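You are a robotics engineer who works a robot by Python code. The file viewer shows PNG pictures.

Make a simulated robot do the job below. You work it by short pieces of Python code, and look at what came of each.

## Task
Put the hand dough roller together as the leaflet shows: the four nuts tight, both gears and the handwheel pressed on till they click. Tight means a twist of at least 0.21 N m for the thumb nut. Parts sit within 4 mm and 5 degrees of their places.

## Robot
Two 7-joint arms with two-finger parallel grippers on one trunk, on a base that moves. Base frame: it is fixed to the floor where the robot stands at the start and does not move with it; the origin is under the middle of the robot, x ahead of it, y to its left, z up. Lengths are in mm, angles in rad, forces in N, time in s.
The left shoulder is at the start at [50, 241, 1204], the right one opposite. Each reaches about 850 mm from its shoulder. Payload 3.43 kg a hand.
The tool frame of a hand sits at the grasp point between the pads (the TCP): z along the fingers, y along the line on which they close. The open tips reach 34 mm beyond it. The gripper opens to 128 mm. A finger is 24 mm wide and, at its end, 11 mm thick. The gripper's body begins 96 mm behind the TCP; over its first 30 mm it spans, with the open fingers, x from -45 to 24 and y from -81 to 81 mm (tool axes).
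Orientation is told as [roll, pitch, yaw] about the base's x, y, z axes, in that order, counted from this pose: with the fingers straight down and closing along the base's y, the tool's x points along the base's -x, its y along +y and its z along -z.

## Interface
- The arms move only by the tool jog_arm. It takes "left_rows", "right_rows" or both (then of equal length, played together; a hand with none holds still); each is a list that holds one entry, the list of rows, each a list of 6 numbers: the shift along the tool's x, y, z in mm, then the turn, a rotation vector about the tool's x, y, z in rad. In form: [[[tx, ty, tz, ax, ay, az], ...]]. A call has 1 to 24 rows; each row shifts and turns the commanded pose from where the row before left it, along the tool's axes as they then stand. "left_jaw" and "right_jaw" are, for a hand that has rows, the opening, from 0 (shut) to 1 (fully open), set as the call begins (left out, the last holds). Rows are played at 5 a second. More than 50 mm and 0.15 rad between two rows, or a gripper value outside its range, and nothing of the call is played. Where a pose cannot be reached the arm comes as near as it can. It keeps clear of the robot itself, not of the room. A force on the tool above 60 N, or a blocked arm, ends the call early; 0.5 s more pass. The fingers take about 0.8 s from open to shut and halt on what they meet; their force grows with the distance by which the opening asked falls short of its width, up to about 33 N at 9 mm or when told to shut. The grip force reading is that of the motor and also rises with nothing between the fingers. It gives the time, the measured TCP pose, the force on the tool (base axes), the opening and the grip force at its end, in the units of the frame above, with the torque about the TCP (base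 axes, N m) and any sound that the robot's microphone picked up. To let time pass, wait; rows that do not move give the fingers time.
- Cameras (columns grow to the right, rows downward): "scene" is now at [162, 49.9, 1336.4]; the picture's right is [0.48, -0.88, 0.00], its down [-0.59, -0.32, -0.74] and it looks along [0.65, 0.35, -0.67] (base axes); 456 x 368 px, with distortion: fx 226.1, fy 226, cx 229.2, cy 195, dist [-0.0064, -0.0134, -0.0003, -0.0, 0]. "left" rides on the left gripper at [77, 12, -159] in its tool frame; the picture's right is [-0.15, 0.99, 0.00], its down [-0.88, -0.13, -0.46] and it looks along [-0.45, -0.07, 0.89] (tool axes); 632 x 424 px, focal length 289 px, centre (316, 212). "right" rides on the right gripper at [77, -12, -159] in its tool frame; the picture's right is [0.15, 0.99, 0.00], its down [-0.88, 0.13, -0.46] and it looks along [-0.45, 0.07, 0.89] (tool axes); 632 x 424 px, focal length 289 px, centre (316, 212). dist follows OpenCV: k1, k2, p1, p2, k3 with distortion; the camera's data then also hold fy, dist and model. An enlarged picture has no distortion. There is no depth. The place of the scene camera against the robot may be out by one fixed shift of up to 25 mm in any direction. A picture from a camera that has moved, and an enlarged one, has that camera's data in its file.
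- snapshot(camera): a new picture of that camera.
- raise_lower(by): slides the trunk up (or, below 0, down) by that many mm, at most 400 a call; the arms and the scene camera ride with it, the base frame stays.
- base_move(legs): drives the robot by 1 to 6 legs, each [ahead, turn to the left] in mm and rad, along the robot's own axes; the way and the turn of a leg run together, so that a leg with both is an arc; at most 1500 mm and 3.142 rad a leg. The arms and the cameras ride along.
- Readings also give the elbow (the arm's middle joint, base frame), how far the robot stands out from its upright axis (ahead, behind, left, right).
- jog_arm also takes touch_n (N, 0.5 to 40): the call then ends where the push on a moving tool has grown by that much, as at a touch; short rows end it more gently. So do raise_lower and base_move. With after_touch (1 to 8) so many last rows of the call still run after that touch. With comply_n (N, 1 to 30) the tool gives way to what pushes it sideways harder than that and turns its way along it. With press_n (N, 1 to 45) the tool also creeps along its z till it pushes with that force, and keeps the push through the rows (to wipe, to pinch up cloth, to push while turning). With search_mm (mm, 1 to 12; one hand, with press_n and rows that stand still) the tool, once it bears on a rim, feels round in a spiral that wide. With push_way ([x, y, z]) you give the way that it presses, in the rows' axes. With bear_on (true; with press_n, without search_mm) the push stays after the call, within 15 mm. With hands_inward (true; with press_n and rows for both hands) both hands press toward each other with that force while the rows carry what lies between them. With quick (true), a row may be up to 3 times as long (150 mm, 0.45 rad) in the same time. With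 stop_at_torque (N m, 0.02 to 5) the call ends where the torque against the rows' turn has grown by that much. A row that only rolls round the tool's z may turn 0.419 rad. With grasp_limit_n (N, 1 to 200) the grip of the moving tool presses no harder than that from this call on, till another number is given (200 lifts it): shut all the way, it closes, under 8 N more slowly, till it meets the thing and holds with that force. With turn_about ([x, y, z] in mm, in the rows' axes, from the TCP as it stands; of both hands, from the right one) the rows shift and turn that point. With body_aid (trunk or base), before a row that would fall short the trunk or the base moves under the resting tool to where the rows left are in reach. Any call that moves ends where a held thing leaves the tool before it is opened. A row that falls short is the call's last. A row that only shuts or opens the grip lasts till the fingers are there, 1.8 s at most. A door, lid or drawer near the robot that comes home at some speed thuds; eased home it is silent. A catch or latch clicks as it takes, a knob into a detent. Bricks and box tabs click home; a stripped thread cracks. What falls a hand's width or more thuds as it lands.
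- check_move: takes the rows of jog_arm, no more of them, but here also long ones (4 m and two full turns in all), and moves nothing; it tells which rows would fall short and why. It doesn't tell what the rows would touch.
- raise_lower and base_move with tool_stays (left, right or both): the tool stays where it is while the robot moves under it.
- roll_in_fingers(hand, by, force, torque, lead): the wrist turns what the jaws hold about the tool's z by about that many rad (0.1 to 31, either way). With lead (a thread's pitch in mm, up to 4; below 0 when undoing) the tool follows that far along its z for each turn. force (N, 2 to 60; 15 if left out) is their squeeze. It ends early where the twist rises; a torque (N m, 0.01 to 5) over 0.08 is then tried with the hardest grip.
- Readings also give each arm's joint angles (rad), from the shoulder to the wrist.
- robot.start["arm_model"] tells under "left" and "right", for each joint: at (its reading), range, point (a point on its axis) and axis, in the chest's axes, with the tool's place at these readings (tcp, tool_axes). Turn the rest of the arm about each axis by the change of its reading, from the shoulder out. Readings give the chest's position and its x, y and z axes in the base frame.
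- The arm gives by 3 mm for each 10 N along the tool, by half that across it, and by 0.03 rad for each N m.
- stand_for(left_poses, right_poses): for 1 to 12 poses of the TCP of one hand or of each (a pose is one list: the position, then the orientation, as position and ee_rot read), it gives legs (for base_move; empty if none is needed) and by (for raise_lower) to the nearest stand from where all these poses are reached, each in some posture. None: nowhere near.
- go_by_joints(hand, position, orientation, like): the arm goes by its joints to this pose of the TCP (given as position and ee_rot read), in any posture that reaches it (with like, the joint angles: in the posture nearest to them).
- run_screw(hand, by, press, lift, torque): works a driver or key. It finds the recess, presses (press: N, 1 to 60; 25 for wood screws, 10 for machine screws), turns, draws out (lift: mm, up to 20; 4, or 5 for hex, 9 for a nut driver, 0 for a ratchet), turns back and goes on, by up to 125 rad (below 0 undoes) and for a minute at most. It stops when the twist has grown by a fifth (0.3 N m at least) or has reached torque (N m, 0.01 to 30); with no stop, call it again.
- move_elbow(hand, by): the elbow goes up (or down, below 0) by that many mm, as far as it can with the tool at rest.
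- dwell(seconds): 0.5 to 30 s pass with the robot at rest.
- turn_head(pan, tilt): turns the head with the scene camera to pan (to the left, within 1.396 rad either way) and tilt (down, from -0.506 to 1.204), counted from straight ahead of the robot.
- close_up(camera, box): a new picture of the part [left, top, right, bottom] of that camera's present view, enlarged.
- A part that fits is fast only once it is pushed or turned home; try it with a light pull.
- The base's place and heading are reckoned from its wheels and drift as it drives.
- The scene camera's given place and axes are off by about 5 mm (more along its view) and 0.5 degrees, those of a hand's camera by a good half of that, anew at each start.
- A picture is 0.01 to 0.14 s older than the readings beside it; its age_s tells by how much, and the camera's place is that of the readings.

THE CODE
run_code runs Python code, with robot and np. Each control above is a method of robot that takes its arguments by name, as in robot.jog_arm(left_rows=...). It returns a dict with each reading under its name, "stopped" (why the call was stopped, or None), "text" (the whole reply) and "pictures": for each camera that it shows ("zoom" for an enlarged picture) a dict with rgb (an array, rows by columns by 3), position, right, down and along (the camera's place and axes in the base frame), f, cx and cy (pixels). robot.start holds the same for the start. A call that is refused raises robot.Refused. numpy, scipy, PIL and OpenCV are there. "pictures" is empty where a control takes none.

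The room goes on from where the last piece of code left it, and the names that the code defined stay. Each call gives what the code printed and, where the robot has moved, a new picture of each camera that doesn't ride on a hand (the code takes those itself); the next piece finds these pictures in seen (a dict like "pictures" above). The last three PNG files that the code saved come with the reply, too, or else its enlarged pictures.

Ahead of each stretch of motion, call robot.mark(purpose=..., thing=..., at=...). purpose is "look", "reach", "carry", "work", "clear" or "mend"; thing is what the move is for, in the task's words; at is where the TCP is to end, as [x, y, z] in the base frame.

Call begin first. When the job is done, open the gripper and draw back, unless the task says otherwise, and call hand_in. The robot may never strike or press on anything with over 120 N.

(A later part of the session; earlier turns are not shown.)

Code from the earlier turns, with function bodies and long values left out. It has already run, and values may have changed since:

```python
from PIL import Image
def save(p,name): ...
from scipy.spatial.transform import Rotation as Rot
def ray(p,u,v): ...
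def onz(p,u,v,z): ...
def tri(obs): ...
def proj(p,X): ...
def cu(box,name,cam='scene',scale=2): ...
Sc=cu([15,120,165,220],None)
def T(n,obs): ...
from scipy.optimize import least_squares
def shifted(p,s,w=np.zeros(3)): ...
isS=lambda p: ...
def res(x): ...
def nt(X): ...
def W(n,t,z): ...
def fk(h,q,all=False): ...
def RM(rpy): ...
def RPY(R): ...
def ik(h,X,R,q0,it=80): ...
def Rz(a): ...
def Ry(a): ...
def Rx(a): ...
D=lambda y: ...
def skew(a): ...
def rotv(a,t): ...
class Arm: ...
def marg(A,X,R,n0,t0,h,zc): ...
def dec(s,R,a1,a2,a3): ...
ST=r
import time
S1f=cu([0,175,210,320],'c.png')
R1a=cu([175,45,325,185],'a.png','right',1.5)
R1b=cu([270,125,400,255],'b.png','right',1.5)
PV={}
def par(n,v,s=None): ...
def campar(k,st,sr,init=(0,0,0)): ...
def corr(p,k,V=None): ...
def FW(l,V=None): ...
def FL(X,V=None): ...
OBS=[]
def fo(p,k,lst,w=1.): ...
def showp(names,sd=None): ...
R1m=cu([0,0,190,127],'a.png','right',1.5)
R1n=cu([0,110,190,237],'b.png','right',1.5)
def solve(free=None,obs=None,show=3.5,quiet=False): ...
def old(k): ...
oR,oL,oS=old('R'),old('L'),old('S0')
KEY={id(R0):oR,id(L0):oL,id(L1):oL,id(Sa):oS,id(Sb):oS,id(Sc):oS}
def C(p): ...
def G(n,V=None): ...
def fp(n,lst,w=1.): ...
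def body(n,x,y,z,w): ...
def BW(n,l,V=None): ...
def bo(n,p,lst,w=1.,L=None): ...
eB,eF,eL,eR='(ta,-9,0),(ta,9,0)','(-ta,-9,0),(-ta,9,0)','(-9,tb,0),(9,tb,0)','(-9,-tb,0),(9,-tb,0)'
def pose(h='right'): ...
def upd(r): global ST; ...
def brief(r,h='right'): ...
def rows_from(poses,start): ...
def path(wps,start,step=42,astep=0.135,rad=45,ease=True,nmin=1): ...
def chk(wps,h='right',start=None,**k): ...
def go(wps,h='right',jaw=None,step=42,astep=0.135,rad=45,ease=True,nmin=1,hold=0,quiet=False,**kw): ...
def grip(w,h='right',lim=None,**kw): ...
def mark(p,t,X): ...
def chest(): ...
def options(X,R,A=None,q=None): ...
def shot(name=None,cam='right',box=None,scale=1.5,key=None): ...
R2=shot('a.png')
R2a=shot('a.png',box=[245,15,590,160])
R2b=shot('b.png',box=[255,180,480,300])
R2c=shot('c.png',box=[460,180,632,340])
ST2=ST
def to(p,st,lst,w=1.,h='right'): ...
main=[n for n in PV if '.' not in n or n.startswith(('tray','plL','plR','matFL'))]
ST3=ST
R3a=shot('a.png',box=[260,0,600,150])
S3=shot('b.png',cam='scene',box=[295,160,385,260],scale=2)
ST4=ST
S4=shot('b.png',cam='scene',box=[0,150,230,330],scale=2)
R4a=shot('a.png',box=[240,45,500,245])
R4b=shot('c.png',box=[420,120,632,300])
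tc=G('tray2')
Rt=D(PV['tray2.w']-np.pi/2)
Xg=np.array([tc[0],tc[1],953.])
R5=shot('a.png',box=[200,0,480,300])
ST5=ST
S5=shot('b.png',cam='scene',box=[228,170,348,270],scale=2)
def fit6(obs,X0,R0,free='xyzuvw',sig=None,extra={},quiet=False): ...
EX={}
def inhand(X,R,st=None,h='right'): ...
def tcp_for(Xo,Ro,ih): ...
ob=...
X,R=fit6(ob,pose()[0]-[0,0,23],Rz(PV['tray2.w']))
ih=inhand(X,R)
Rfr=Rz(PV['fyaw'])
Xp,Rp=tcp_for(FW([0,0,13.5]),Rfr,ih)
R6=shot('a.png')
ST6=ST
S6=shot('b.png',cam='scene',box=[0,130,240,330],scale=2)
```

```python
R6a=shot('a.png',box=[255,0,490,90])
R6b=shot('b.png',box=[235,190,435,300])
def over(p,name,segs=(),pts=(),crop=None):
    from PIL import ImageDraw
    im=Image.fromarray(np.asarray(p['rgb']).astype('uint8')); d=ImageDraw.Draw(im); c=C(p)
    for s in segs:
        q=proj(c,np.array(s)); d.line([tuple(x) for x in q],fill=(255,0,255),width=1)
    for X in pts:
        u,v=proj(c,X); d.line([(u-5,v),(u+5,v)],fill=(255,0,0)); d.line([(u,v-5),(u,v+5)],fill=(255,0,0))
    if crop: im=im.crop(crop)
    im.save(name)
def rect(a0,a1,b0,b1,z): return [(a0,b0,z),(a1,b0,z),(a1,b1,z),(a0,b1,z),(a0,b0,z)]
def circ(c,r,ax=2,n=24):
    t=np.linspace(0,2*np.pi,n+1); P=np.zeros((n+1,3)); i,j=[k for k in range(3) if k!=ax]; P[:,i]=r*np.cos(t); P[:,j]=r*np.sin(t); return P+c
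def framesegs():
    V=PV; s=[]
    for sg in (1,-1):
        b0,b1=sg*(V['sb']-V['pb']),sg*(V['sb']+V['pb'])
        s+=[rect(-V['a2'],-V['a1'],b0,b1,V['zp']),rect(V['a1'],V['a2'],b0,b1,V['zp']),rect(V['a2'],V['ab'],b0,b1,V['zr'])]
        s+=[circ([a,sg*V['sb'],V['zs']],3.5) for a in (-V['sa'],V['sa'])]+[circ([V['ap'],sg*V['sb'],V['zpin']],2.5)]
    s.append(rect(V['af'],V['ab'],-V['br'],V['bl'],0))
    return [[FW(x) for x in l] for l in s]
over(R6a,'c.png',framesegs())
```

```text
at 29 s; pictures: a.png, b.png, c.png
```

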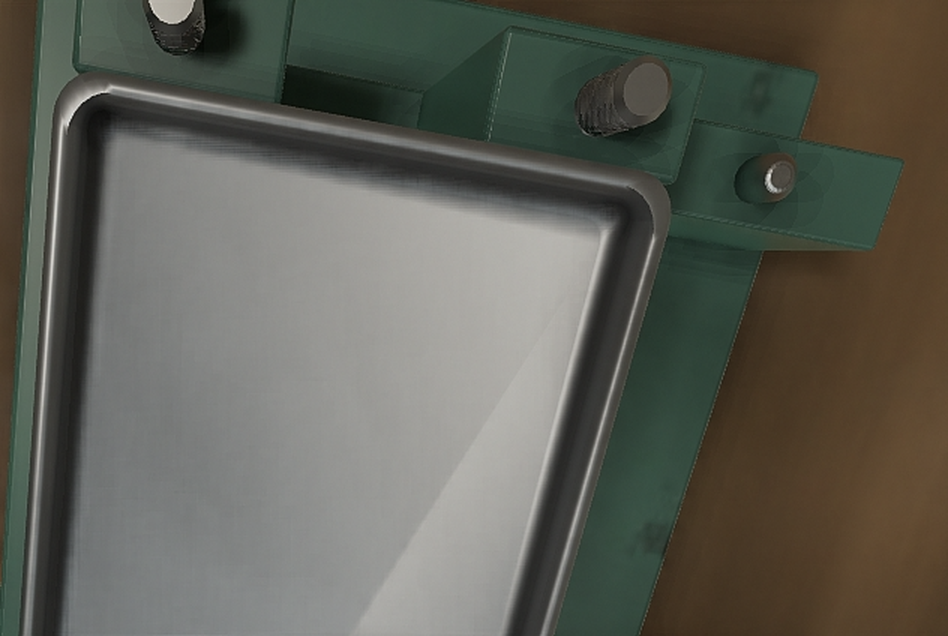

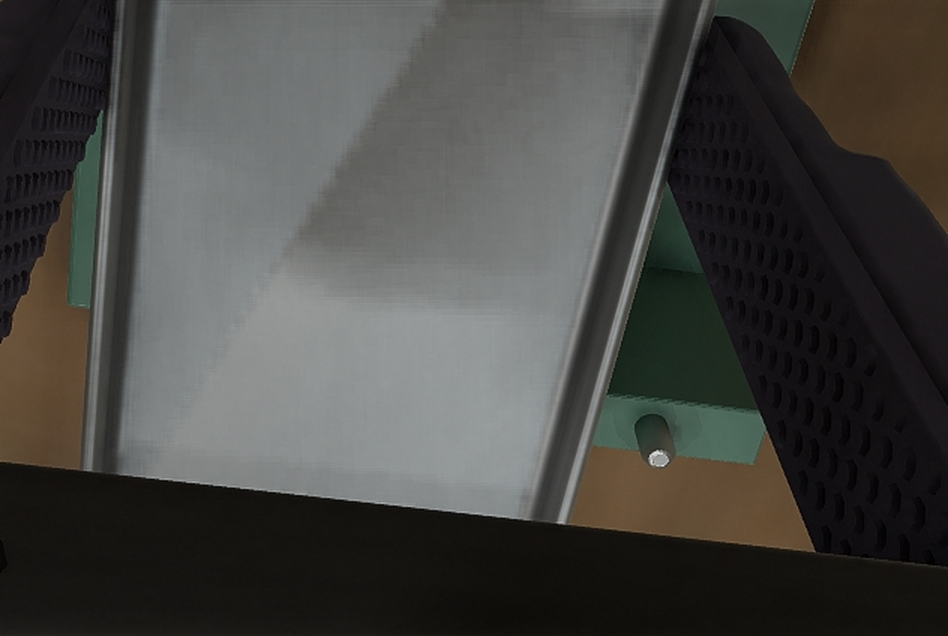

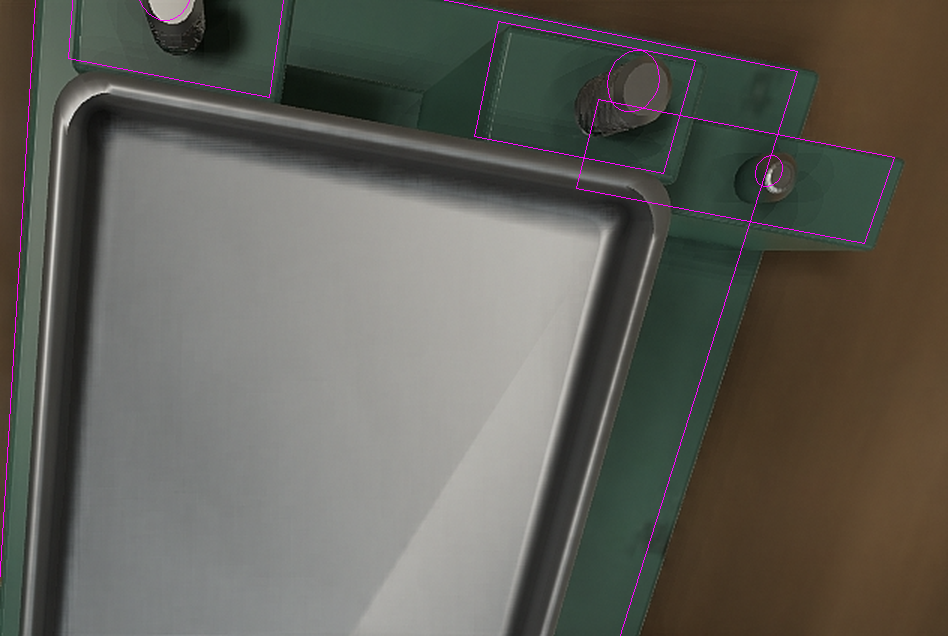

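```python
par('ab2',110)
OBS[:]=[o for o in OBS if o[6] not in('ab,-br,0',) and not (o[6]=='ab,LI,0' or o[6]=='ab,RI,0')]
fo(S1f,'S1',[('ab2,-br,0',840,180)]); fo(Sc,oS,[('ab2,-br,0',866,368)],.5)
fo(R6a,'R',[('sa,sb,zs',641,89),('ap,sb,zpin',779,177),('a1,LO,zp',510,27),('a2,LO,zp',706,67),('a2,LI,zp',673,183),('-a2,LI,zp',73,71),('ab,LO,zr',904,160),('ab,LI,zr',874,249),('ab2,bl,0',818,74)],.7)
fo(R6b,'R',[('ap,-sb,zpin',658,458),('ab,RO,zr',755,464),('af,-br,0',68,307)],.7)
sd=solve(); showp(main+['ab2'],sd)
ob=[(R6a,eL,110,73),(R6a,eL,630,168),(R6a,eF,52,120),(R6a,eF,21,620),(R6a,eB,668,235),(R6a,eB,557,620),(R6b,eF,82,460),(R6b,eB,571,515),(S6,eB,230,254),(S6,eB,590,206),(S6,eR,612,225),(S6,eR,608,360),(S6,eF,50,448),(S6,eF,590,374)]
X,R=fit6(ob,pose()[0]+pose()[1]@ih[0],pose()[1]@ih[1])
ih=inhand(X,R); print(ih[0],'tray loc',FL(X),Rot.from_matrix(Rz(-PV['fyaw'])@R).as_rotvec().round(3).tolist())
```

```text
rms 1.07
  off L af,bl,0 (896, 288) [-3.64  1.39]
  off S1 a1,RI,zp (722, 194) [0.64 3.67]
  off  af,-br,0 (692, 609) [-5.28 -0.94]
  off R plFL (496, 120) [ 0.19 -3.53]
  off R plBL (680, 128) [ 0.54 -3.7 ]
  off R tool:-fw,-hw-fd,ft (438, 352) [ 3.13 -3.1 ]
Rt0=-2.5, Rr0=-0.0006, Rt1=-1.6, Rr1=0.0005, Rt2=-1.9, Rr2=0.0049, Lt0=-0.3480, Lr0=-0.0024, Lt1=-0.2424, Lr1=-0.0041, Lt2=-3.7, Lr2=0.0044, S1t0=15.8, S1r0=-0.0114, S1t1=-4.0, S1r1=0.0041, S1t2=2.6, S1r2=0.0040, fx=413.9, fy=601.9, fz=922.8, fyaw=0.2947, sa=31.9, sb=110.1, zs=134.1, a1=16.0, a2=46.5, pb=7.5, zp=111.9, zsl=31.0, af=-68.9, ab=105.4, bl=139.0, br=139.4, ra=46.0, rb=59.4, rz=3.8, zr=62.2, ap=78.0, zpin=73.4, odx=-3.3, ody=-5.9, odw=0.0036, S0t0=12.4, S0r0=-0.0126, S0t1=-0.5046, S0r1=0.0061, S0t2=-3.4, S0r2=0.0059, plL.x=604.8, plL.y=356.1, plL.z=933.2, plR.x=676.2, plR.y=147.0, plR.z=931.5, matFL.x=438.7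, matFL.y=320.8, matFL.z=913.7, tray.x=533.1, tray.y=229.9, tray.z=930.6, tray.w=0.2183, ta=42.1, tb=98.4, fw=11.8, fd=0.6269, ft=33.9, ab2=109.0
  sd Rt0=0.22, Rr0=0.00069, Rt1=0.38, Rr1=0.00066, Rt2=0.76, Rr2=0.00051, Lt0=0.52, Lr0=0.0013, Lt1=0.75, Lr1=0.00089, Lt2=0.83, Lr2=0.00091, S1t0=0.42, S1r0=0.0011, S1t1=0.75, S1r1=0.00082, S1t2=0.64, S1r2=0.00062, fx=0.11, fy=0.098, fz=0.87, fyaw=0.00065, sa=0.1, sb=0.081, zs=0.27, a1=0.08, a2=0.085, pb=0.045, zp=0.28, zsl=0.33, af=0.17, ab=0.2, bl=0.24, br=0.21, ra=0.12, rb=0.12, rz=0.31, zr=0.35, ap=0.21, zpin=0.36, odx=0.52, ody=0.84, odw=0.0014, S0t0=1.1, S0r0=0.0019, S0t1=1.4, S0r1=0.0016, S0t2=0.82, S0r2=0.001, plL.x=0.26, plL.y=0.18, plL.z=0.91, plR.x=0.48, plR.y=0.39, plR.z=1, matFL.x=0.35, matFL.y=0.32, matFL.z=1.2, tray.x=0.24, tray.y=0.29, tray.z=0.96, tray.w=0.002, ta=0.14, tb=0.2, fw=0.16, fd=0.23, ft=0.67, ab2=0.35
fit rms 2.76 d [1.37 0.77 2.67] [0.014, -0.057, -0.003] {} sd [0.111, 0.107, 0.257, 0.003, 0.009, 0.001]
  off ('(ta,-9,0),(ta,9,0)', 230, 254) [-8.29  0.  ]
  off ('(-9,-tb,0),(9,-tb,0)', 612, 225) [7.74 0.  ]
  off ('(-9,-tb,0),(9,-tb,0)', 608, 360) [8.51 0.  ]
[ 0.03  0.15 20.78] tray loc [ -3.08   1.82 138.35] [0.013, -0.055, 0.006]
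at 29 s; pictures: none, as the robot has not moved
```

```python
ts=[np.array(rect(-PV['ta'],PV['ta'],-PV['tb'],PV['tb'],0))@R.T+X]
over(S6,'a.png',framesegs()+ts)
for p in (S1f,S3,S4,S5,S6): print(p['position'],np.round(p['along'],4).tolist(),np.round(p['right'],4).tolist())
for s in (ST2,ST3,ST4,ST5,ST6): print(s['chest position'],s['chest axes'],s['head pan, tilt'])
```

```text
[ 246.2  390.2 1324.7] [0.6529, 0.0919, -0.7519] [0.1394, -0.9902, 0.0]
[ 246.1  390.2 1324.3] [0.6529, 0.0918, -0.7519] [0.1393, -0.9903, 0.0]
[ 246.2  390.4 1323.9] [0.6529, 0.0916, -0.7519] [0.1393, -0.9903, 0.0003]
[ 246.3  390.2 1323.9] [0.6528, 0.0918, -0.7519] [0.1393, -0.9903, 0.0]
[ 246.2  390.1 1322.6] [0.6529, 0.0918, -0.7519] [0.1393, -0.9903, 0.0]
[98.7, 329.1, 1204.1] [[0.7253, 0.6884, 0.0], [-0.6884, 0.7253, -0.0001], [-0.0001, 0.0, 1.0]] [-0.62, 0.852]
[98.7, 329.1, 1203.3] [[0.7253, 0.6884, 0.0001], [-0.6884, 0.7253, -0.0001], [-0.0001, 0.0, 1.0]] [-0.62, 0.852]
[100.4, 325.8, 1202.6] [[0.7254, 0.6883, 0.0012], [-0.6883, 0.7254, 0.002], [0.0005, -0.0022, 1.0]] [-0.62, 0.852]
[99.7, 328.5, 1202.9] [[0.7253, 0.6884, -0.0001], [-0.6884, 0.7253, 0.0001], [0.0001, 0.0, 1.0]] [-0.62, 0.852]
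[99.6, 328.4, 1200.8] [[0.7253, 0.6884, 0.0], [-0.6884, 0.7253, 0.0], [0.0, 0.0, 1.0]] [-0.62, 0.852]
at 29 s; pictures: a.png
```

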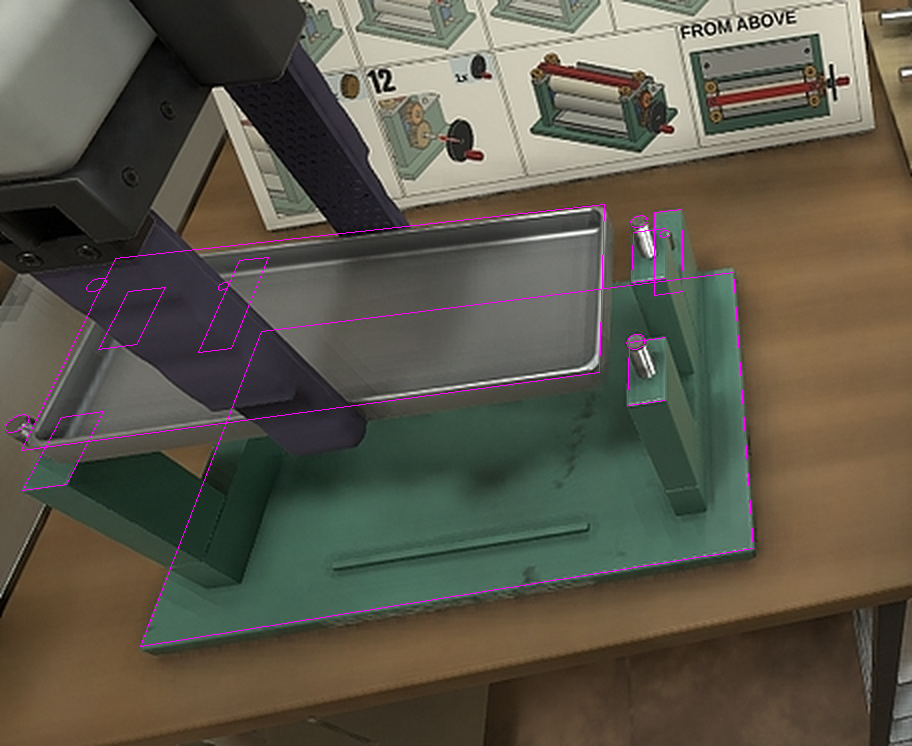

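```python
S6b=shot('a.png',cam='scene',box=[0,175,170,265],scale=2)
ob=[(R6a,eL,110,76),(R6a,eL,630,170),(R6a,eF,52,120),(R6a,eF,21,620),(R6a,eB,668,235),(R6a,eB,557,620),(R6b,eF,82,460),(R6b,eB,571,515),(S6,eB,230,252),(S6,eB,590,206),(S6,eR,605,225),(S6,eR,601,360),(S6,eF,50,447),(S6,eF,590,373)]
X,R=fit6(ob,pose()[0]-[0,0,23],Rz(PV['fyaw']),sig=[9,9,9,.01,.02,.1])
ih=inhand(X,R); print(ih[0],'tray loc',FL(X),Rot.from_matrix(Rz(-PV['fyaw'])@R).as_rotvec().round(3).tolist())
ts=[np.array(rect(-PV['ta'],PV['ta'],-PV['tb'],PV['tb'],0))@R.T+X]
over(S6b,'a.png',ts); over(R6,'b.png',ts)
```

```text
fit rms 1.25 d [ 0.5  -0.31  2.42] [0.009, -0.044, 0.006] {} sd [0.103, 0.088, 0.254, 0.003, 0.008, 0.001]
  off ('(ta,-9,0),(ta,9,0)', 230, 252) [-5.74  0.  ]
[-0.17  0.25 20.59] tray loc [ -2.98   1.62 138.55] [0.009, -0.044, 0.006]
at 29 s; pictures: a.png, b.png
```

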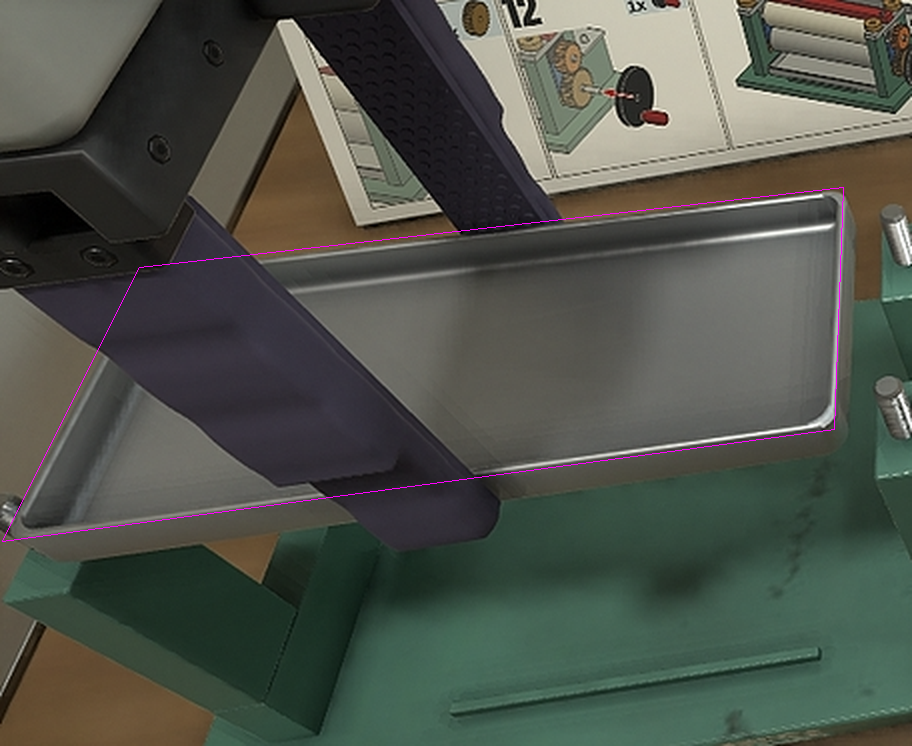

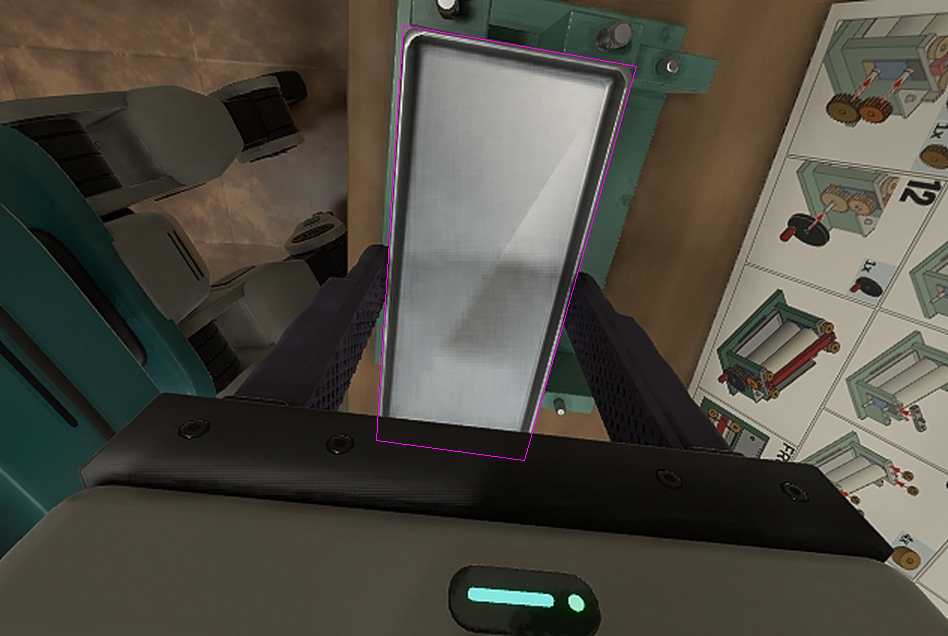

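```python
def compose(Cp,M,T):
    d=M[1].T@(T[0]-M[0]); dR=M[1].T@T[1]; return Cp[0]+Cp[1]@d, Cp[1]@dR
Cp=(Xg.copy(),Rt.copy())
Cp=compose(Cp,(np.array([509.2,297.7,954.9]),RM([0.001,-0.009,-1.275])),(Xg+[0,0,30],Rt))
Cp=compose(Cp,(np.array(ST5['right_position']),RM(ST5['right_ee_rot'])),(Xp+[0,0,125],Rp))
print('cmd',Cp[0],RPY(Cp[1]).round(4).tolist(),'meas',pose()[0],ST['right_ee_rot'])
CMD={'right':Cp,'left':pose('left')}
def err(h='right'):
    M=pose(h); return M[0]-CMD[h][0], Rot.from_matrix(M[1]@CMD[h][1].T).as_rotvec()
def play(rows,h='right',jaw=None,**kw):
    a={h+'_rows':[rows]}
    if jaw is not None: a[h+'_jaw']=float(np.clip(jaw/128,0,1))
    r=upd(robot.jog_arm(**a,**kw))
    X,R=CMD[h]
    for w in rows: X=X+R@np.array(w[:3]); R=R@Rot.from_rotvec(w[3:]).as_matrix()
    CMD[h]=(X,R)
    if r['stopped'] or 'measured one' in r['text'] or any(k in kw for k in('press_n','comply_n')): CMD[h]=pose(h)
    return r
def go(wps,h='right',jaw=None,step=42,astep=0.135,rad=45,ease=True,nmin=1,hold=0,quiet=False,comp=0.,**kw):
    e,w=err(h); Rw=Rot.from_rotvec(-w*comp).as_matrix()
    wps2=[(np.array(X,float)-e*comp,None if R is None else Rw@R) for X,R in wps]
    rows=rows_from(path(wps2,CMD[h],step,astep,rad,ease,nmin),CMD[h])+[[0.]*6]*hold
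    nc=int(np.ceil(len(rows)/24)); per=int(np.ceil(len(rows)/nc))
    for i in range(0,len(rows),per):
        r=play(rows[i:i+per],h,jaw,**kw)
        if r['stopped']: break
    if not quiet:
        brief(r,h); M=pose(h); Rl=[R for X,R in wps if R is not None]
        print('   miss(loc)',Rz(-PV['fyaw'])@(M[0]-wps[-1][0]),(Rz(-PV['fyaw'])@Rot.from_matrix(M[1]@Rl[-1].T).as_rotvec()).round(3).tolist() if Rl else '')
    return r
def chk(wps,h='right',**k):
    ps=path(wps,CMD[h],**k); n=len(ps)
    if n>24: ps=[ps[i] for i in np.unique(np.round(np.linspace(0,n-1,24)).astype(int))]
    r=robot.check_move(**{h+'_rows':[rows_from(ps,CMD[h])]}); print(n,'rows:',r['text']); return r
Rp=D(PV['fyaw']-np.pi/2+0.002)
mark('carry','tray',FW([0,0,37]))
r=go([(FW([0,0,140]),Rp),(FW([0,0,47]),Rp)],comp=1,step=24,rad=8)
R7=shot('a.png'); ST7=ST
S7=shot('b.png',cam='scene',box=[20,190,210,310],scale=2)
```

```text
cmd [ 413.25  602.43 1084.94] [0.0099, 0.0029, -1.2652] meas [ 410.   602.7 1081.9] [0.012, -0.007, -1.261]
t 30.6 stop: None | pos [417.4 601.4 969. ] loc [ 3.22 -1.46 46.23] rot [0.001, 0.004, -1.276] F [0.0, 0.7, -1.3] M [0.05, 0.02, 0.05] w 84.6 gf 32.7
   q [1.876, 0.253, -1.911, 1.717, -1.306, 1.278, 0.265] elbow [556.1, 345.1, 1286.9] base [99.6, 327.4, 0.757] chest [99.6, 328.6, 1201.2]
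   >> right joints allow a turn about the tool's z of: [3.142, -3.316]
   miss(loc) [ 3.22 -1.46 -0.77] [0.004, -0.001, -0.002]
at 31 s; pictures: scene, a.png, b.png
```

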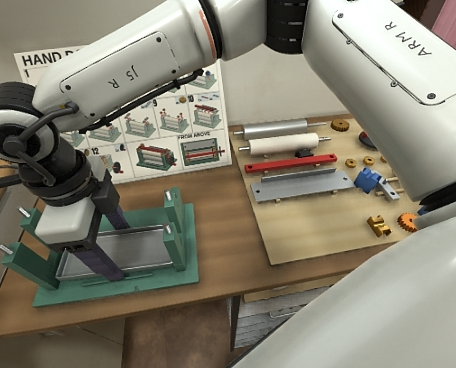

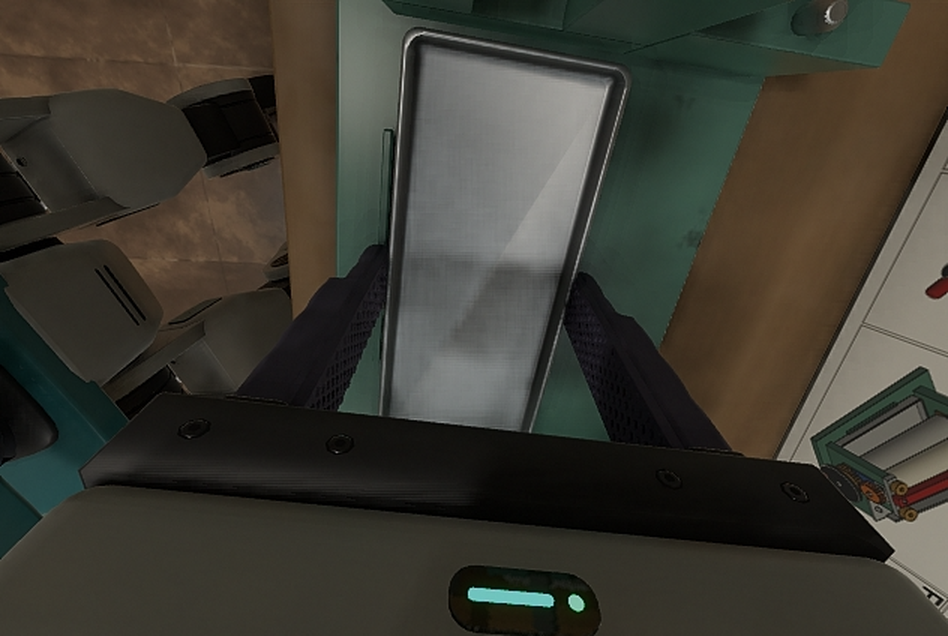

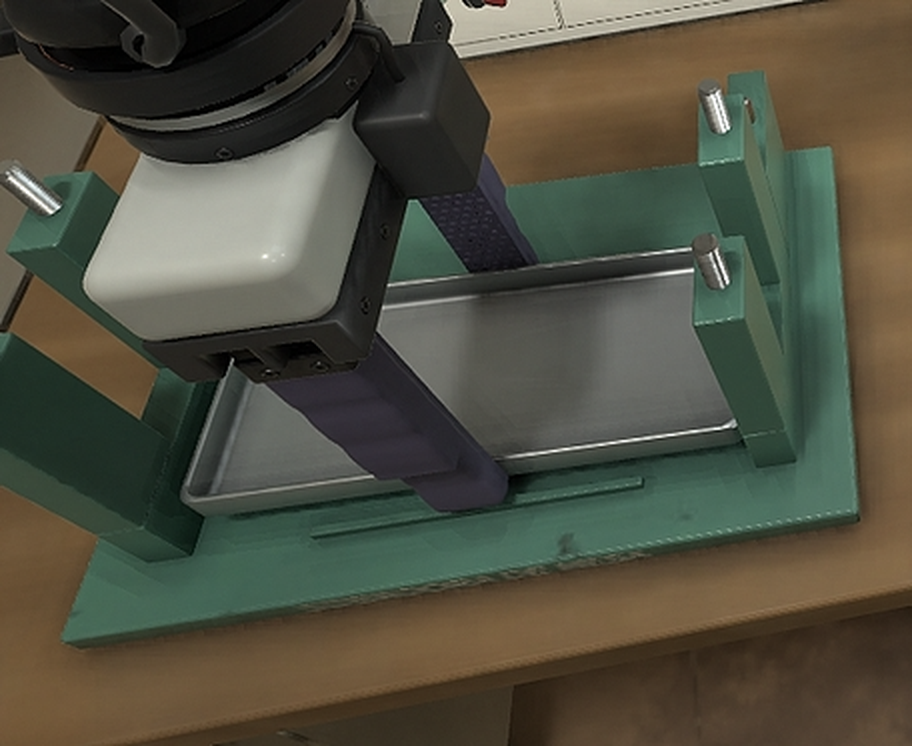

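```python
r=go([(FW([0,0,42.5]),Rp),(FW([0,0,33]),Rp)],comp=1,step=3,rad=2,ease=False,touch_n=3)
R8=shot('a.png',box=[225,0,475,168]); ST8=ST
S8=shot('b.png',cam='scene',box=[50,220,190,300],scale=2)
```

```text
t 32.1 stop: stopped in row 5 (right hand): the force on the tool changed by as much as was asked; the commanded pose now lies on the row's line, as far along as the tool got | pos [414.6 603.4 963.4] loc [ 1.12  1.26 40.63] rot [-0.001, -0.005, -1.277] F [-0.1, -0.7, -0.1] M [0.04, -0.06, 0.01] w 84.6 gf 33.0
   q [1.862, 0.236, -1.918, 1.705, -1.312, 1.274, 0.274] elbow [553.4, 352.2, 1280.1] base [99.6, 327.4, 0.757] chest [99.5, 328.4, 1201.2]
   >> right joints allow a turn about the tool's z of: [3.142, -3.316]
   >> stopped in row 5 (right hand): the force on the tool changed by as much as was asked; the commanded pose now lies on the row's line, as far along as the tool got
   miss(loc) [1.12 1.26 7.63] [-0.005, 0.001, -0.003]
at 32 s; pictures: scene, a.png, b.png
```

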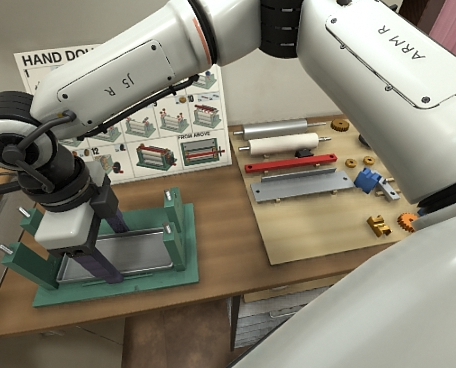

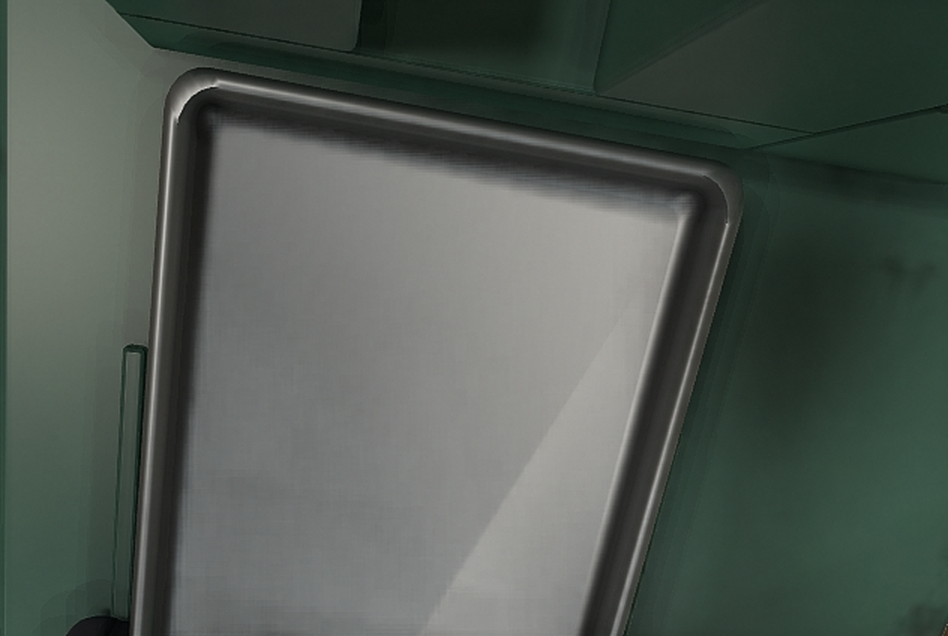

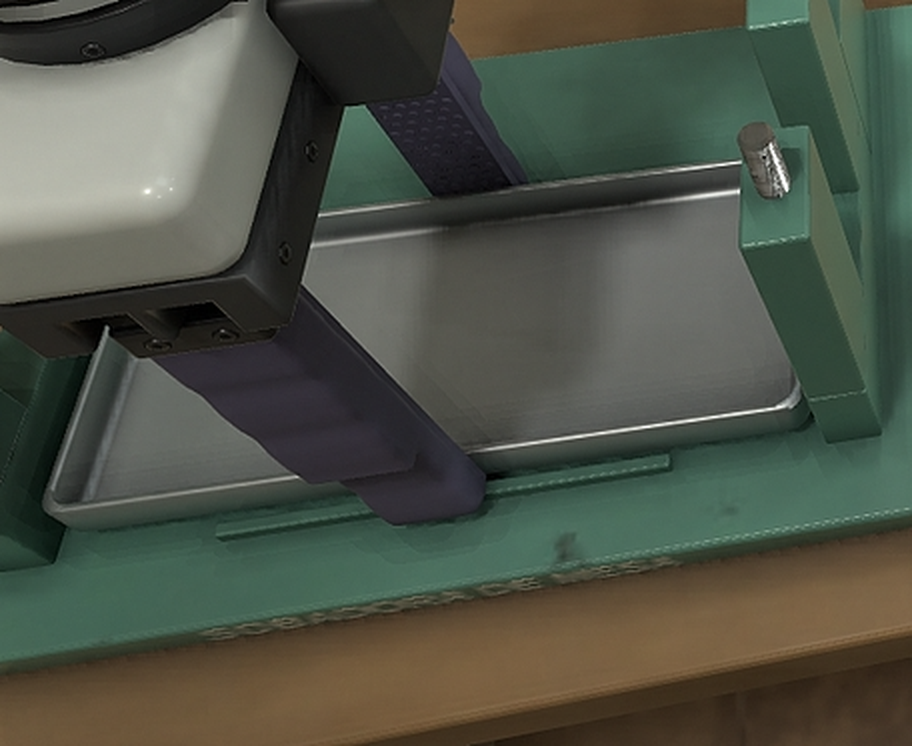

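```python
def loc(p,u,v,z): return FL(onz(C(p),u,v,PV['fz']+z))
print('ridge',loc(R8,123,348,3.5),loc(R8,145,348,3.5),loc(R8,113,610,3.5))
print('tower foot',loc(R8,157,47,0),loc(R8,745,149,0))
for z in (17.5,20):
    print(z,loc(R8,164,120,z),loc(R8,149,350,z),loc(R8,131,620,z),loc(R8,733,230,z),loc(R8,630,620,z),loc(R8,220,72,z),loc(R8,700,165,z))
    print('   scene',loc(S8,70,512,z),loc(S8,780,407,z),loc(S8,320,213,z),loc(S8,735,161,z))
print('scene ridge',loc(S8,217,530,3.5),loc(S8,668,455,3.5),loc(S8,669,470,0))
print('scene bottom',[loc(S8,500,471,z) for z in (3,5,7)])
```

```text
ridge [-47.44  59.82   3.5 ] [-43.83  60.34   3.5 ] [-47.02  14.55   3.5 ]
tower foot [-45.08 102.45   0.  ] [ 47.04 102.38   0.  ]
17.5 [-40.81  92.18  17.5 ] [-41.07  61.66  17.5 ] [-41.5  18.   17.5] [43.13 90.38 17.5 ] [43.69 30.22 17.5 ] [-33.49  98.98  17.5 ] [35.89 97.72 17.5 ]
   scene [-40.73  91.32  17.5 ] [-41.5  -92.44  17.5 ] [42.63 45.8  17.5 ] [ 41.34 -77.77  17.5 ]
20 [-40.44  92.04  20.  ] [-40.69  61.93  20.  ] [-41.12  18.87  20.  ] [42.34 90.26 20.  ] [42.9  30.93 20.  ] [-33.22  98.74  20.  ] [35.21 97.49 20.  ]
   scene [-41.89  89.62  20.  ] [-42.66 -92.95  20.  ] [40.92 44.39 20.  ] [ 39.64 -78.38  20.  ]
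scene ridge [-45.65  60.13   3.5 ] [-44.1  -58.86   3.5 ] [-46.96 -58.41   0.  ]
scene bottom [array([-41.04, -12.94,   3.  ]), array([-41.94, -13.74,   5.  ]), array([-42.83, -14.53,   7.  ])]
at 32 s; pictures: none, as the robot has not moved
```

```python
def nudge(dl,h='right',dw=None,n=1,hold=0,**kw):
    """shift in frame axes, relative to the commanded pose"""
    X,R=CMD[h]; d=Rz(PV['fyaw'])@np.array(dl,float); w=np.zeros(3) if dw is None else Rz(PV['fyaw'])@np.array(dw,float)
    ps=[(X+d*(i+1)/n,Rot.from_rotvec(w*(i+1)/n).as_matrix()@R) for i in range(n)]
    r=play(rows_from(ps,CMD[h])+[[0.]*6]*hold,h,**kw); brief(r,h); return r
r=nudge([-1,-0.5,-1.5])
mark('clear','tray',FW([0,0,190]))
r=grip(100)
r=go([(FW([0,0,185]),Rp)],step=40)
R9=shot('a.png',box=[200,0,480,290]); ST9=ST
S9=shot('b.png',cam='scene',box=[20,190,210,310],scale=2)
```

```text
t 32.5 stop: None | pos [414.5 603.4 963.4] loc [ 1.02  1.29 40.63] rot [-0.001, -0.005, -1.277] F [1.2, -0.2, 2.0] M [0.07, -0.19, -0.04] w 84.6 gf 33.1
   q [1.862, 0.236, -1.916, 1.705, -1.312, 1.274, 0.276] elbow [553.4, 352.2, 1280.1] base [99.6, 327.4, 0.757] chest [99.6, 328.4, 1201.2]
   >> right joints allow a turn about the tool's z of: [3.142, -3.316]
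t 33.3 stop: None | pos [411.6 602.8 963. ] loc [-1.92  1.56 40.23] rot [0.003, -0.002, -1.274] F [-1.5, -0.6, 4.3] M [0.12, -0.13, 0.01] w 99.3 gf 0.0
   q [1.864, 0.234, -1.918, 1.714, -1.318, 1.271, 0.284] elbow [550.9, 352.8, 1285.4] base [99.5, 327.4, 0.757] chest [99.3, 328.3, 1201.2]
   >> right joints allow a turn about the tool's z of: [3.142, -3.316]
t 34.7 stop: None | pos [ 413.8  602.1 1108.4] loc [ -0.02   0.25 185.63] rot [-0.001, 0.0, -1.269] F [0.5, 0.5, 0.3] M [0.03, 0.01, -0.04] w 99.9 gf 0.1
   q [2.063, 0.264, -1.721, 1.609, -1.098, 1.545, 0.19] elbow [541.2, 329.7, 1341.8] base [99.6, 327.4, 0.757] chest [99.6, 328.4, 1201.2]
   >> right joints allow a turn about the tool's z of: [3.316, -3.316]
   miss(loc) [-0.02  0.25  0.63] [-0.0, 0.001, 0.005]
at 35 s; pictures: scene, a.png, b.png
```

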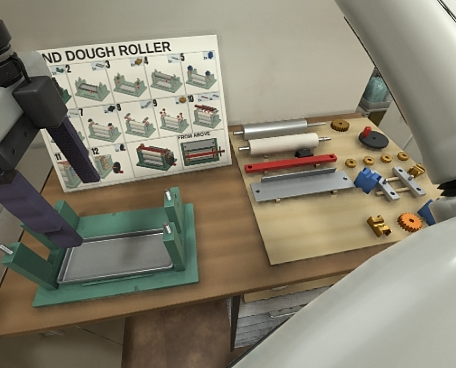

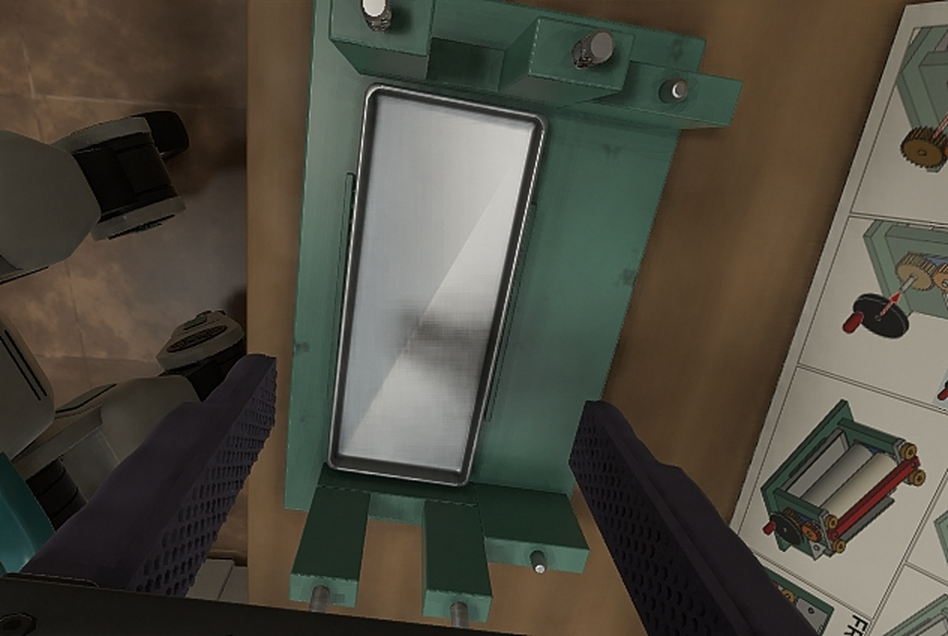

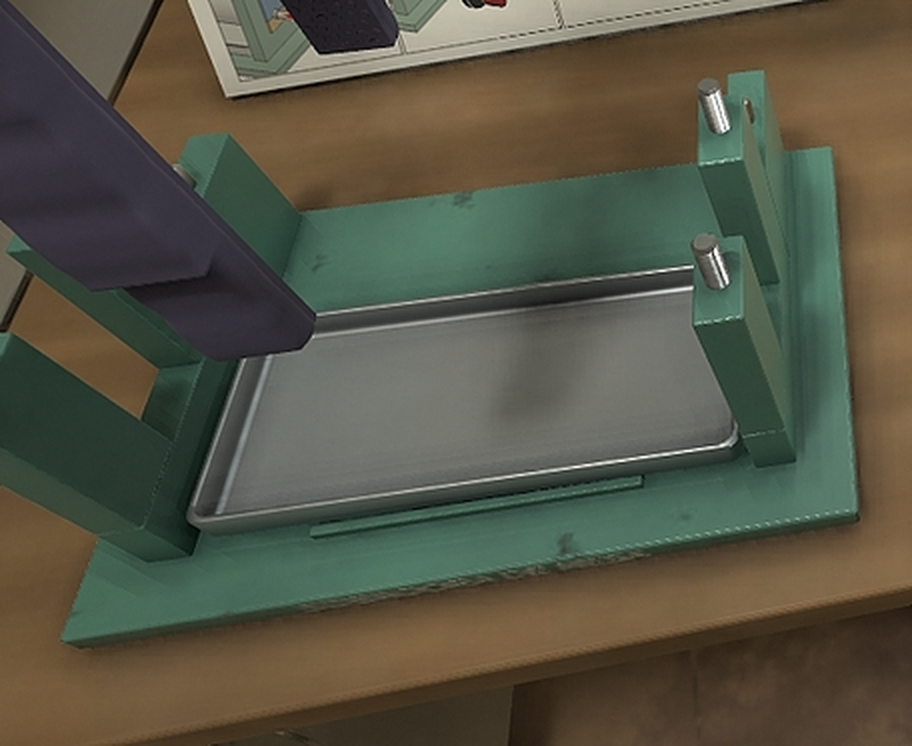

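```python
R9a=shot('a.png',box=[280,0,480,100])
R9b=shot('b.png',box=[250,190,420,290])
ob=[(R9,eL,380,85),(R9,eL,535,113),(R9,eF,364,100),(R9,eF,327,460),(R9,eB,548,130),(R9,eB,470,478),(R9,eR,338,471),(R9,eR,460,487),(S9,eB,320,314),(S9,eB,690,265),(S9,eF,205,521),(S9,eF,725,447)]
X,R=fit6(ob,FW([0,0,14]),Rz(PV['fyaw']))
print('tray loc',FL(X),Rot.from_matrix(Rz(-PV['fyaw'])@R).as_rotvec().round(3).tolist())
```

```text
fit rms 0.67 d [ 0.12 -0.66  0.74] [-0.007, 0.015, -0.011] {} sd [0.274, 0.284, 0.588, 0.007, 0.01, 0.003]
tray loc [ 0.12 -0.66 14.74] [-0.007, 0.015, -0.011]
at 35 s; pictures: a.png, b.png
```

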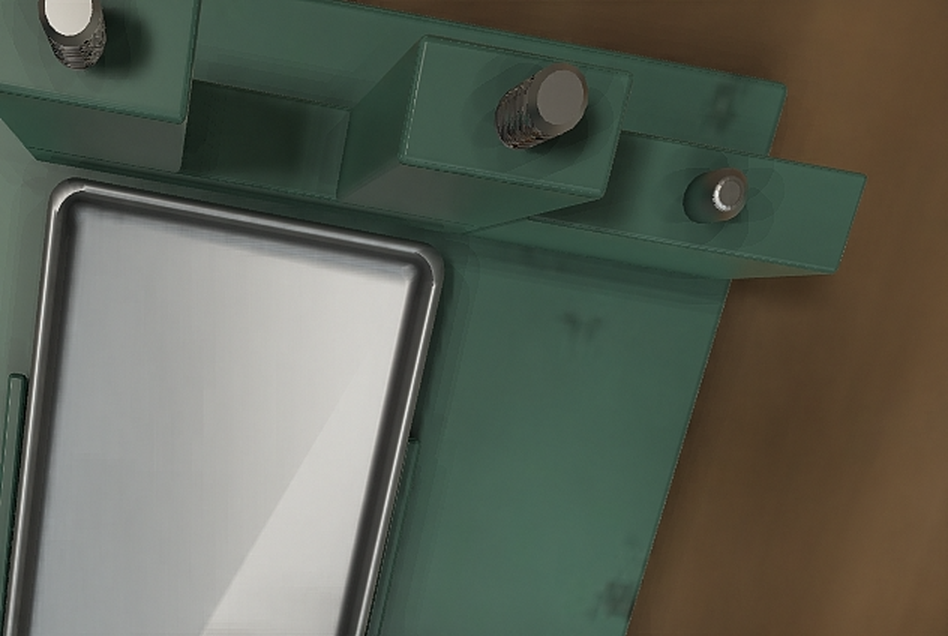

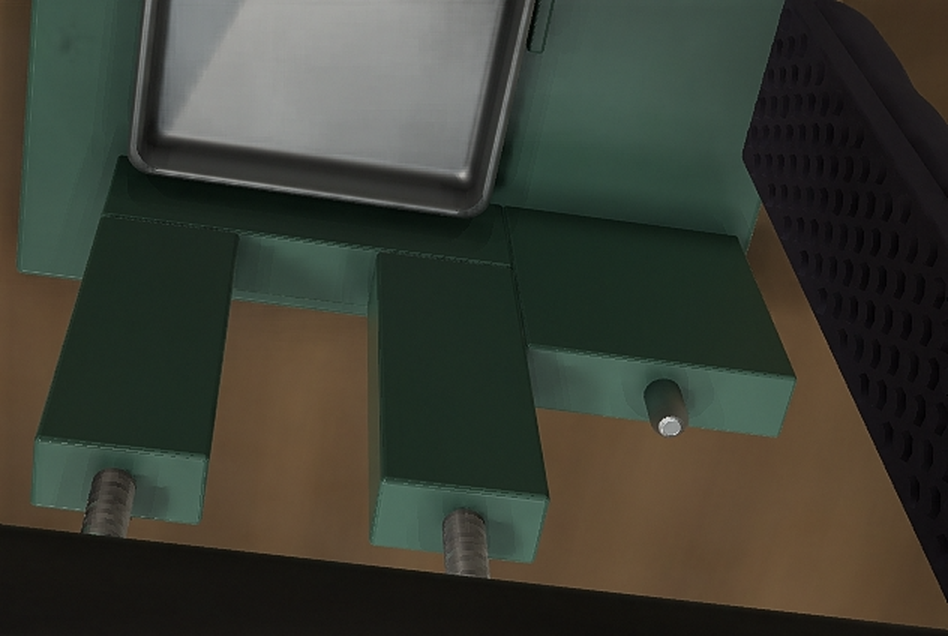

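```python
def grp(name,pics,cam='R',st=0.5,sr=0.002):
    campar(name,st,sr)
    k=lambda p,V: corr(corr(p,cam,V),name,V)
    ids=[id(p) for p in pics]
    for p in pics: KEY[id(p)]=k
    for i,o in enumerate(OBS):
        if id(o[0]) in ids and not o[6].startswith('tool:'): OBS[i]=(o[0],k)+o[2:]
    return k
grp('g1',[R1a,R1b,R1m,R1n]); grp('g2',[R2,R2a,R2b,R2c]); grp('g3',[R3a]); grp('g4',[R4a,R4b]); grp('g6',[R6a,R6b]); k9=grp('g9',[R9a,R9b,R9])
fo(R9a,k9,[('sa,sb,zs',561,95),('ap,sb,zpin',729,191),('a1,LO,zp',422,35),('a2,LO,zp',634,73),('a2,LI,zp',604,199),('a1,LI,zp',398,162),('-a1,LI,zp',186,124),('ab,LO,zr',868,174),('ab,LI,zr',835,273),('ab2,bl,0',788,83),('a1,LO,zsl',349,110),('a1,LI,zsl',336,199),('-a2,LI,0',36,160)],.7)
fo(R9b,k9,[('ap,-sb,zpin',670,426),('ab,RO,zr',778,437),('ab,RI,zr',796,377),('af,-br,0',18,272),('-a2,RI,zp',35,437),('-a2,RO,zp',32,506),('-a1,RI,zp',209,454),('-a1,RO,zp',200,524),('a1,RI,zp',382,479),('a1,RO,zp',370,544),('a2,RI,zp',550,496),('a2,RO,zp',532,562),('-a1,RI,zsl',238,235),('a1,RI,zsl',377,254),('ab,RI,0',739,236),('-a2,RI,0',119,157)],.7)
body('br1',555,105,932,0.3)
for n,v in dict(bL=23,bW=11.5,bG=8,bC=15.5,bH=17).items(): par(n,v)
bo('br1',R2b,[('-bL,bW,0',83,415),('bL,bW,0',233,422),('-bL,bW,-bH',90,377),('bL,bW,-bH',235,382),('-bL,-bW,0',86,484),('bL,-bW,0',232,484),('-bC,bG,0',105,424),('bC,bG,0',213,428),('-bC,-bG,0',104,474),('bC,-bG,0',211,476)],.6)
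bo('br1',S3,[('bL,bW,0',680,421),('bL,-bW,0',751,411),('-bL,bW,0',768,551),('-bL,-bW,0',844,536),('bL,bW,-bH',649,458),('-bL,bW,-bH',737,579)],.6)
t0=time.time(); sd=solve(); print(time.time()-t0)
main=[n for n in PV if '.' not in n and not n.startswith(('g1','g2','g3','g4','g6','g9','L','S0','od'))]
showp(main+['br1.x','br1.y','br1.z','br1.w','plL.z','matFL.z'],sd)
showp([n for n in PV if n.startswith(('g1','g2','g3','g4','g6','g9'))])
```

```text
rms 0.91
  off L af,bl,0 (896, 288) [-2.99  1.87]
  off S1 a1,RI,zp (722, 194) [0.25 3.93]
  off  af,-br,0 (692, 609) [-5.7  -0.46]
21.89087438583374
Rt0=-2.4, Rr0=0.0018, Rt1=-1.3, Rr1=0.0021, Rt2=-0.7555, Rr2=0.0062, S1t0=16.1, S1r0=-0.0110, S1t1=-3.6, S1r1=0.0039, S1t2=3.9, S1r2=0.0039, fx=414.8, fy=601.9, fz=921.3, fyaw=0.2954, sa=31.9, sb=110.1, zs=134.2, a1=15.9, a2=46.6, pb=7.6, zp=112.0, zsl=31.1, af=-68.9, ab=105.6, bl=139.3, br=139.3, ra=46.0, rb=59.5, rz=3.7, zr=61.8, ap=77.9, zpin=73.5, ta=42.0, tb=98.1, fw=11.8, fd=0.5042, ft=34.1, ab2=109.1, bL=20.8, bW=11.4, bG=8.6, bC=15.0, bH=17.5, br1.x=549.5, br1.y=99.0, br1.z=932.4, br1.w=0.3198, plL.z=932.2, matFL.z=913.6
  sd Rt0=0.29, Rr0=0.00099, Rt1=0.41, Rr1=0.0013, Rt2=1.1, Rr2=0.0014, S1t0=0.59, S1r0=0.0011, S1t1=0.85, S1r1=0.0012, S1t2=0.9, S1r2=0.0011, fx=0.4, fy=0.34, fz=1.3, fyaw=0.0014, sa=0.11, sb=0.17, zs=0.33, a1=0.064, a2=0.094, pb=0.039, zp=0.3, zsl=0.3, af=0.19, ab=0.22, bl=0.31, br=0.28, ra=0.14, rb=0.14, rz=0.3, zr=0.31, ap=0.2, zpin=0.33, ta=0.16, tb=0.26, fw=0.16, fd=0.27, ft=0.67, ab2=0.34, bL=0.16, bW=0.22, bG=0.3, bC=0.24, bH=0.52, br1.x=0.72, br1.y=0.91, br1.z=1.4, br1.w=0.0069, plL.z=1.3, matFL.z=1.5
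g1t0=-0.6068, g1r0=0.0003, g1t1=0.7918, g1r1=-0.0020, g1t2=0.2269, g1r2=-0.0014, g2t0=-0.3379, g2r0=0.0007, g2t1=-0.0665, g2r1=-0.0015, g2t2=-0.9222, g2r2=0.0021, g3t0=-0.1144, g3r0=-0.0001, g3t1=0.0059, g3r1=-0.0002, g3t2=0.0718, g3r2=-0.0004, g4t0=0.1287, g4r0=-0.0024, g4t1=0.3321, g4r1=0.0009, g4t2=0.0234, g4r2=-0.0003, g6t0=0.3242, g6r0=-0.0008, g6t1=-0.5944, g6r1=-0.0008, g6t2=0.6698, g6r2=-0.0006, g9t0=-0.2714, g9r0=0.0001, g9t1=-0.1620, g9r1=-0.0002, g9t2=0.1048, g9r2=-0.0015
at 35 s; pictures: none, as the robot has not moved
```

```python
ZM=952.0   # TCP height at which the tips touch the mat
b=G('br1'); Rb=D(PV['br1.w']); Xg=np.array([b[0],b[1],ZM+2])
wp=[(FW([0,-200,195]),D(-0.7)),(Xg+[0,30,150],Rb),(Xg+[0,0,55],Rb)]
chk(wp+[(Xg,Rb)])
mark('reach','brass bearing block',Xg)
r=go(wp,jaw=48,rad=70)
R10=shot('a.png'); ST10=ST
R10a=shot('b.png',box=[255,110,375,200])
```

```text
17 rows: every row is in reach
t 38.6 stop: None | pos [ 551.5   98.6 1008.2] loc [ -15.75 -521.26   86.9 ] rot [0.002, 0.003, 0.323] F [0.1, -0.5, -0.4] M [0.05, -0.05, 0.02] w 48.2 gf 0.1
   q [1.396, 2.265, -1.321, 2.358, -1.405, 1.574, -2.599] elbow [343.9, -118.9, 1239.2] base [99.6, 327.4, 0.757] chest [99.9, 328.9, 1203.7]
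   >> right joints allow a turn about the tool's z of: [5.76, -0.349]
   miss(loc) [ 1.75 -0.98 -0.8 ] [0.002, 0.003, 0.003]
at 39 s; pictures: scene, a.png, b.png
```

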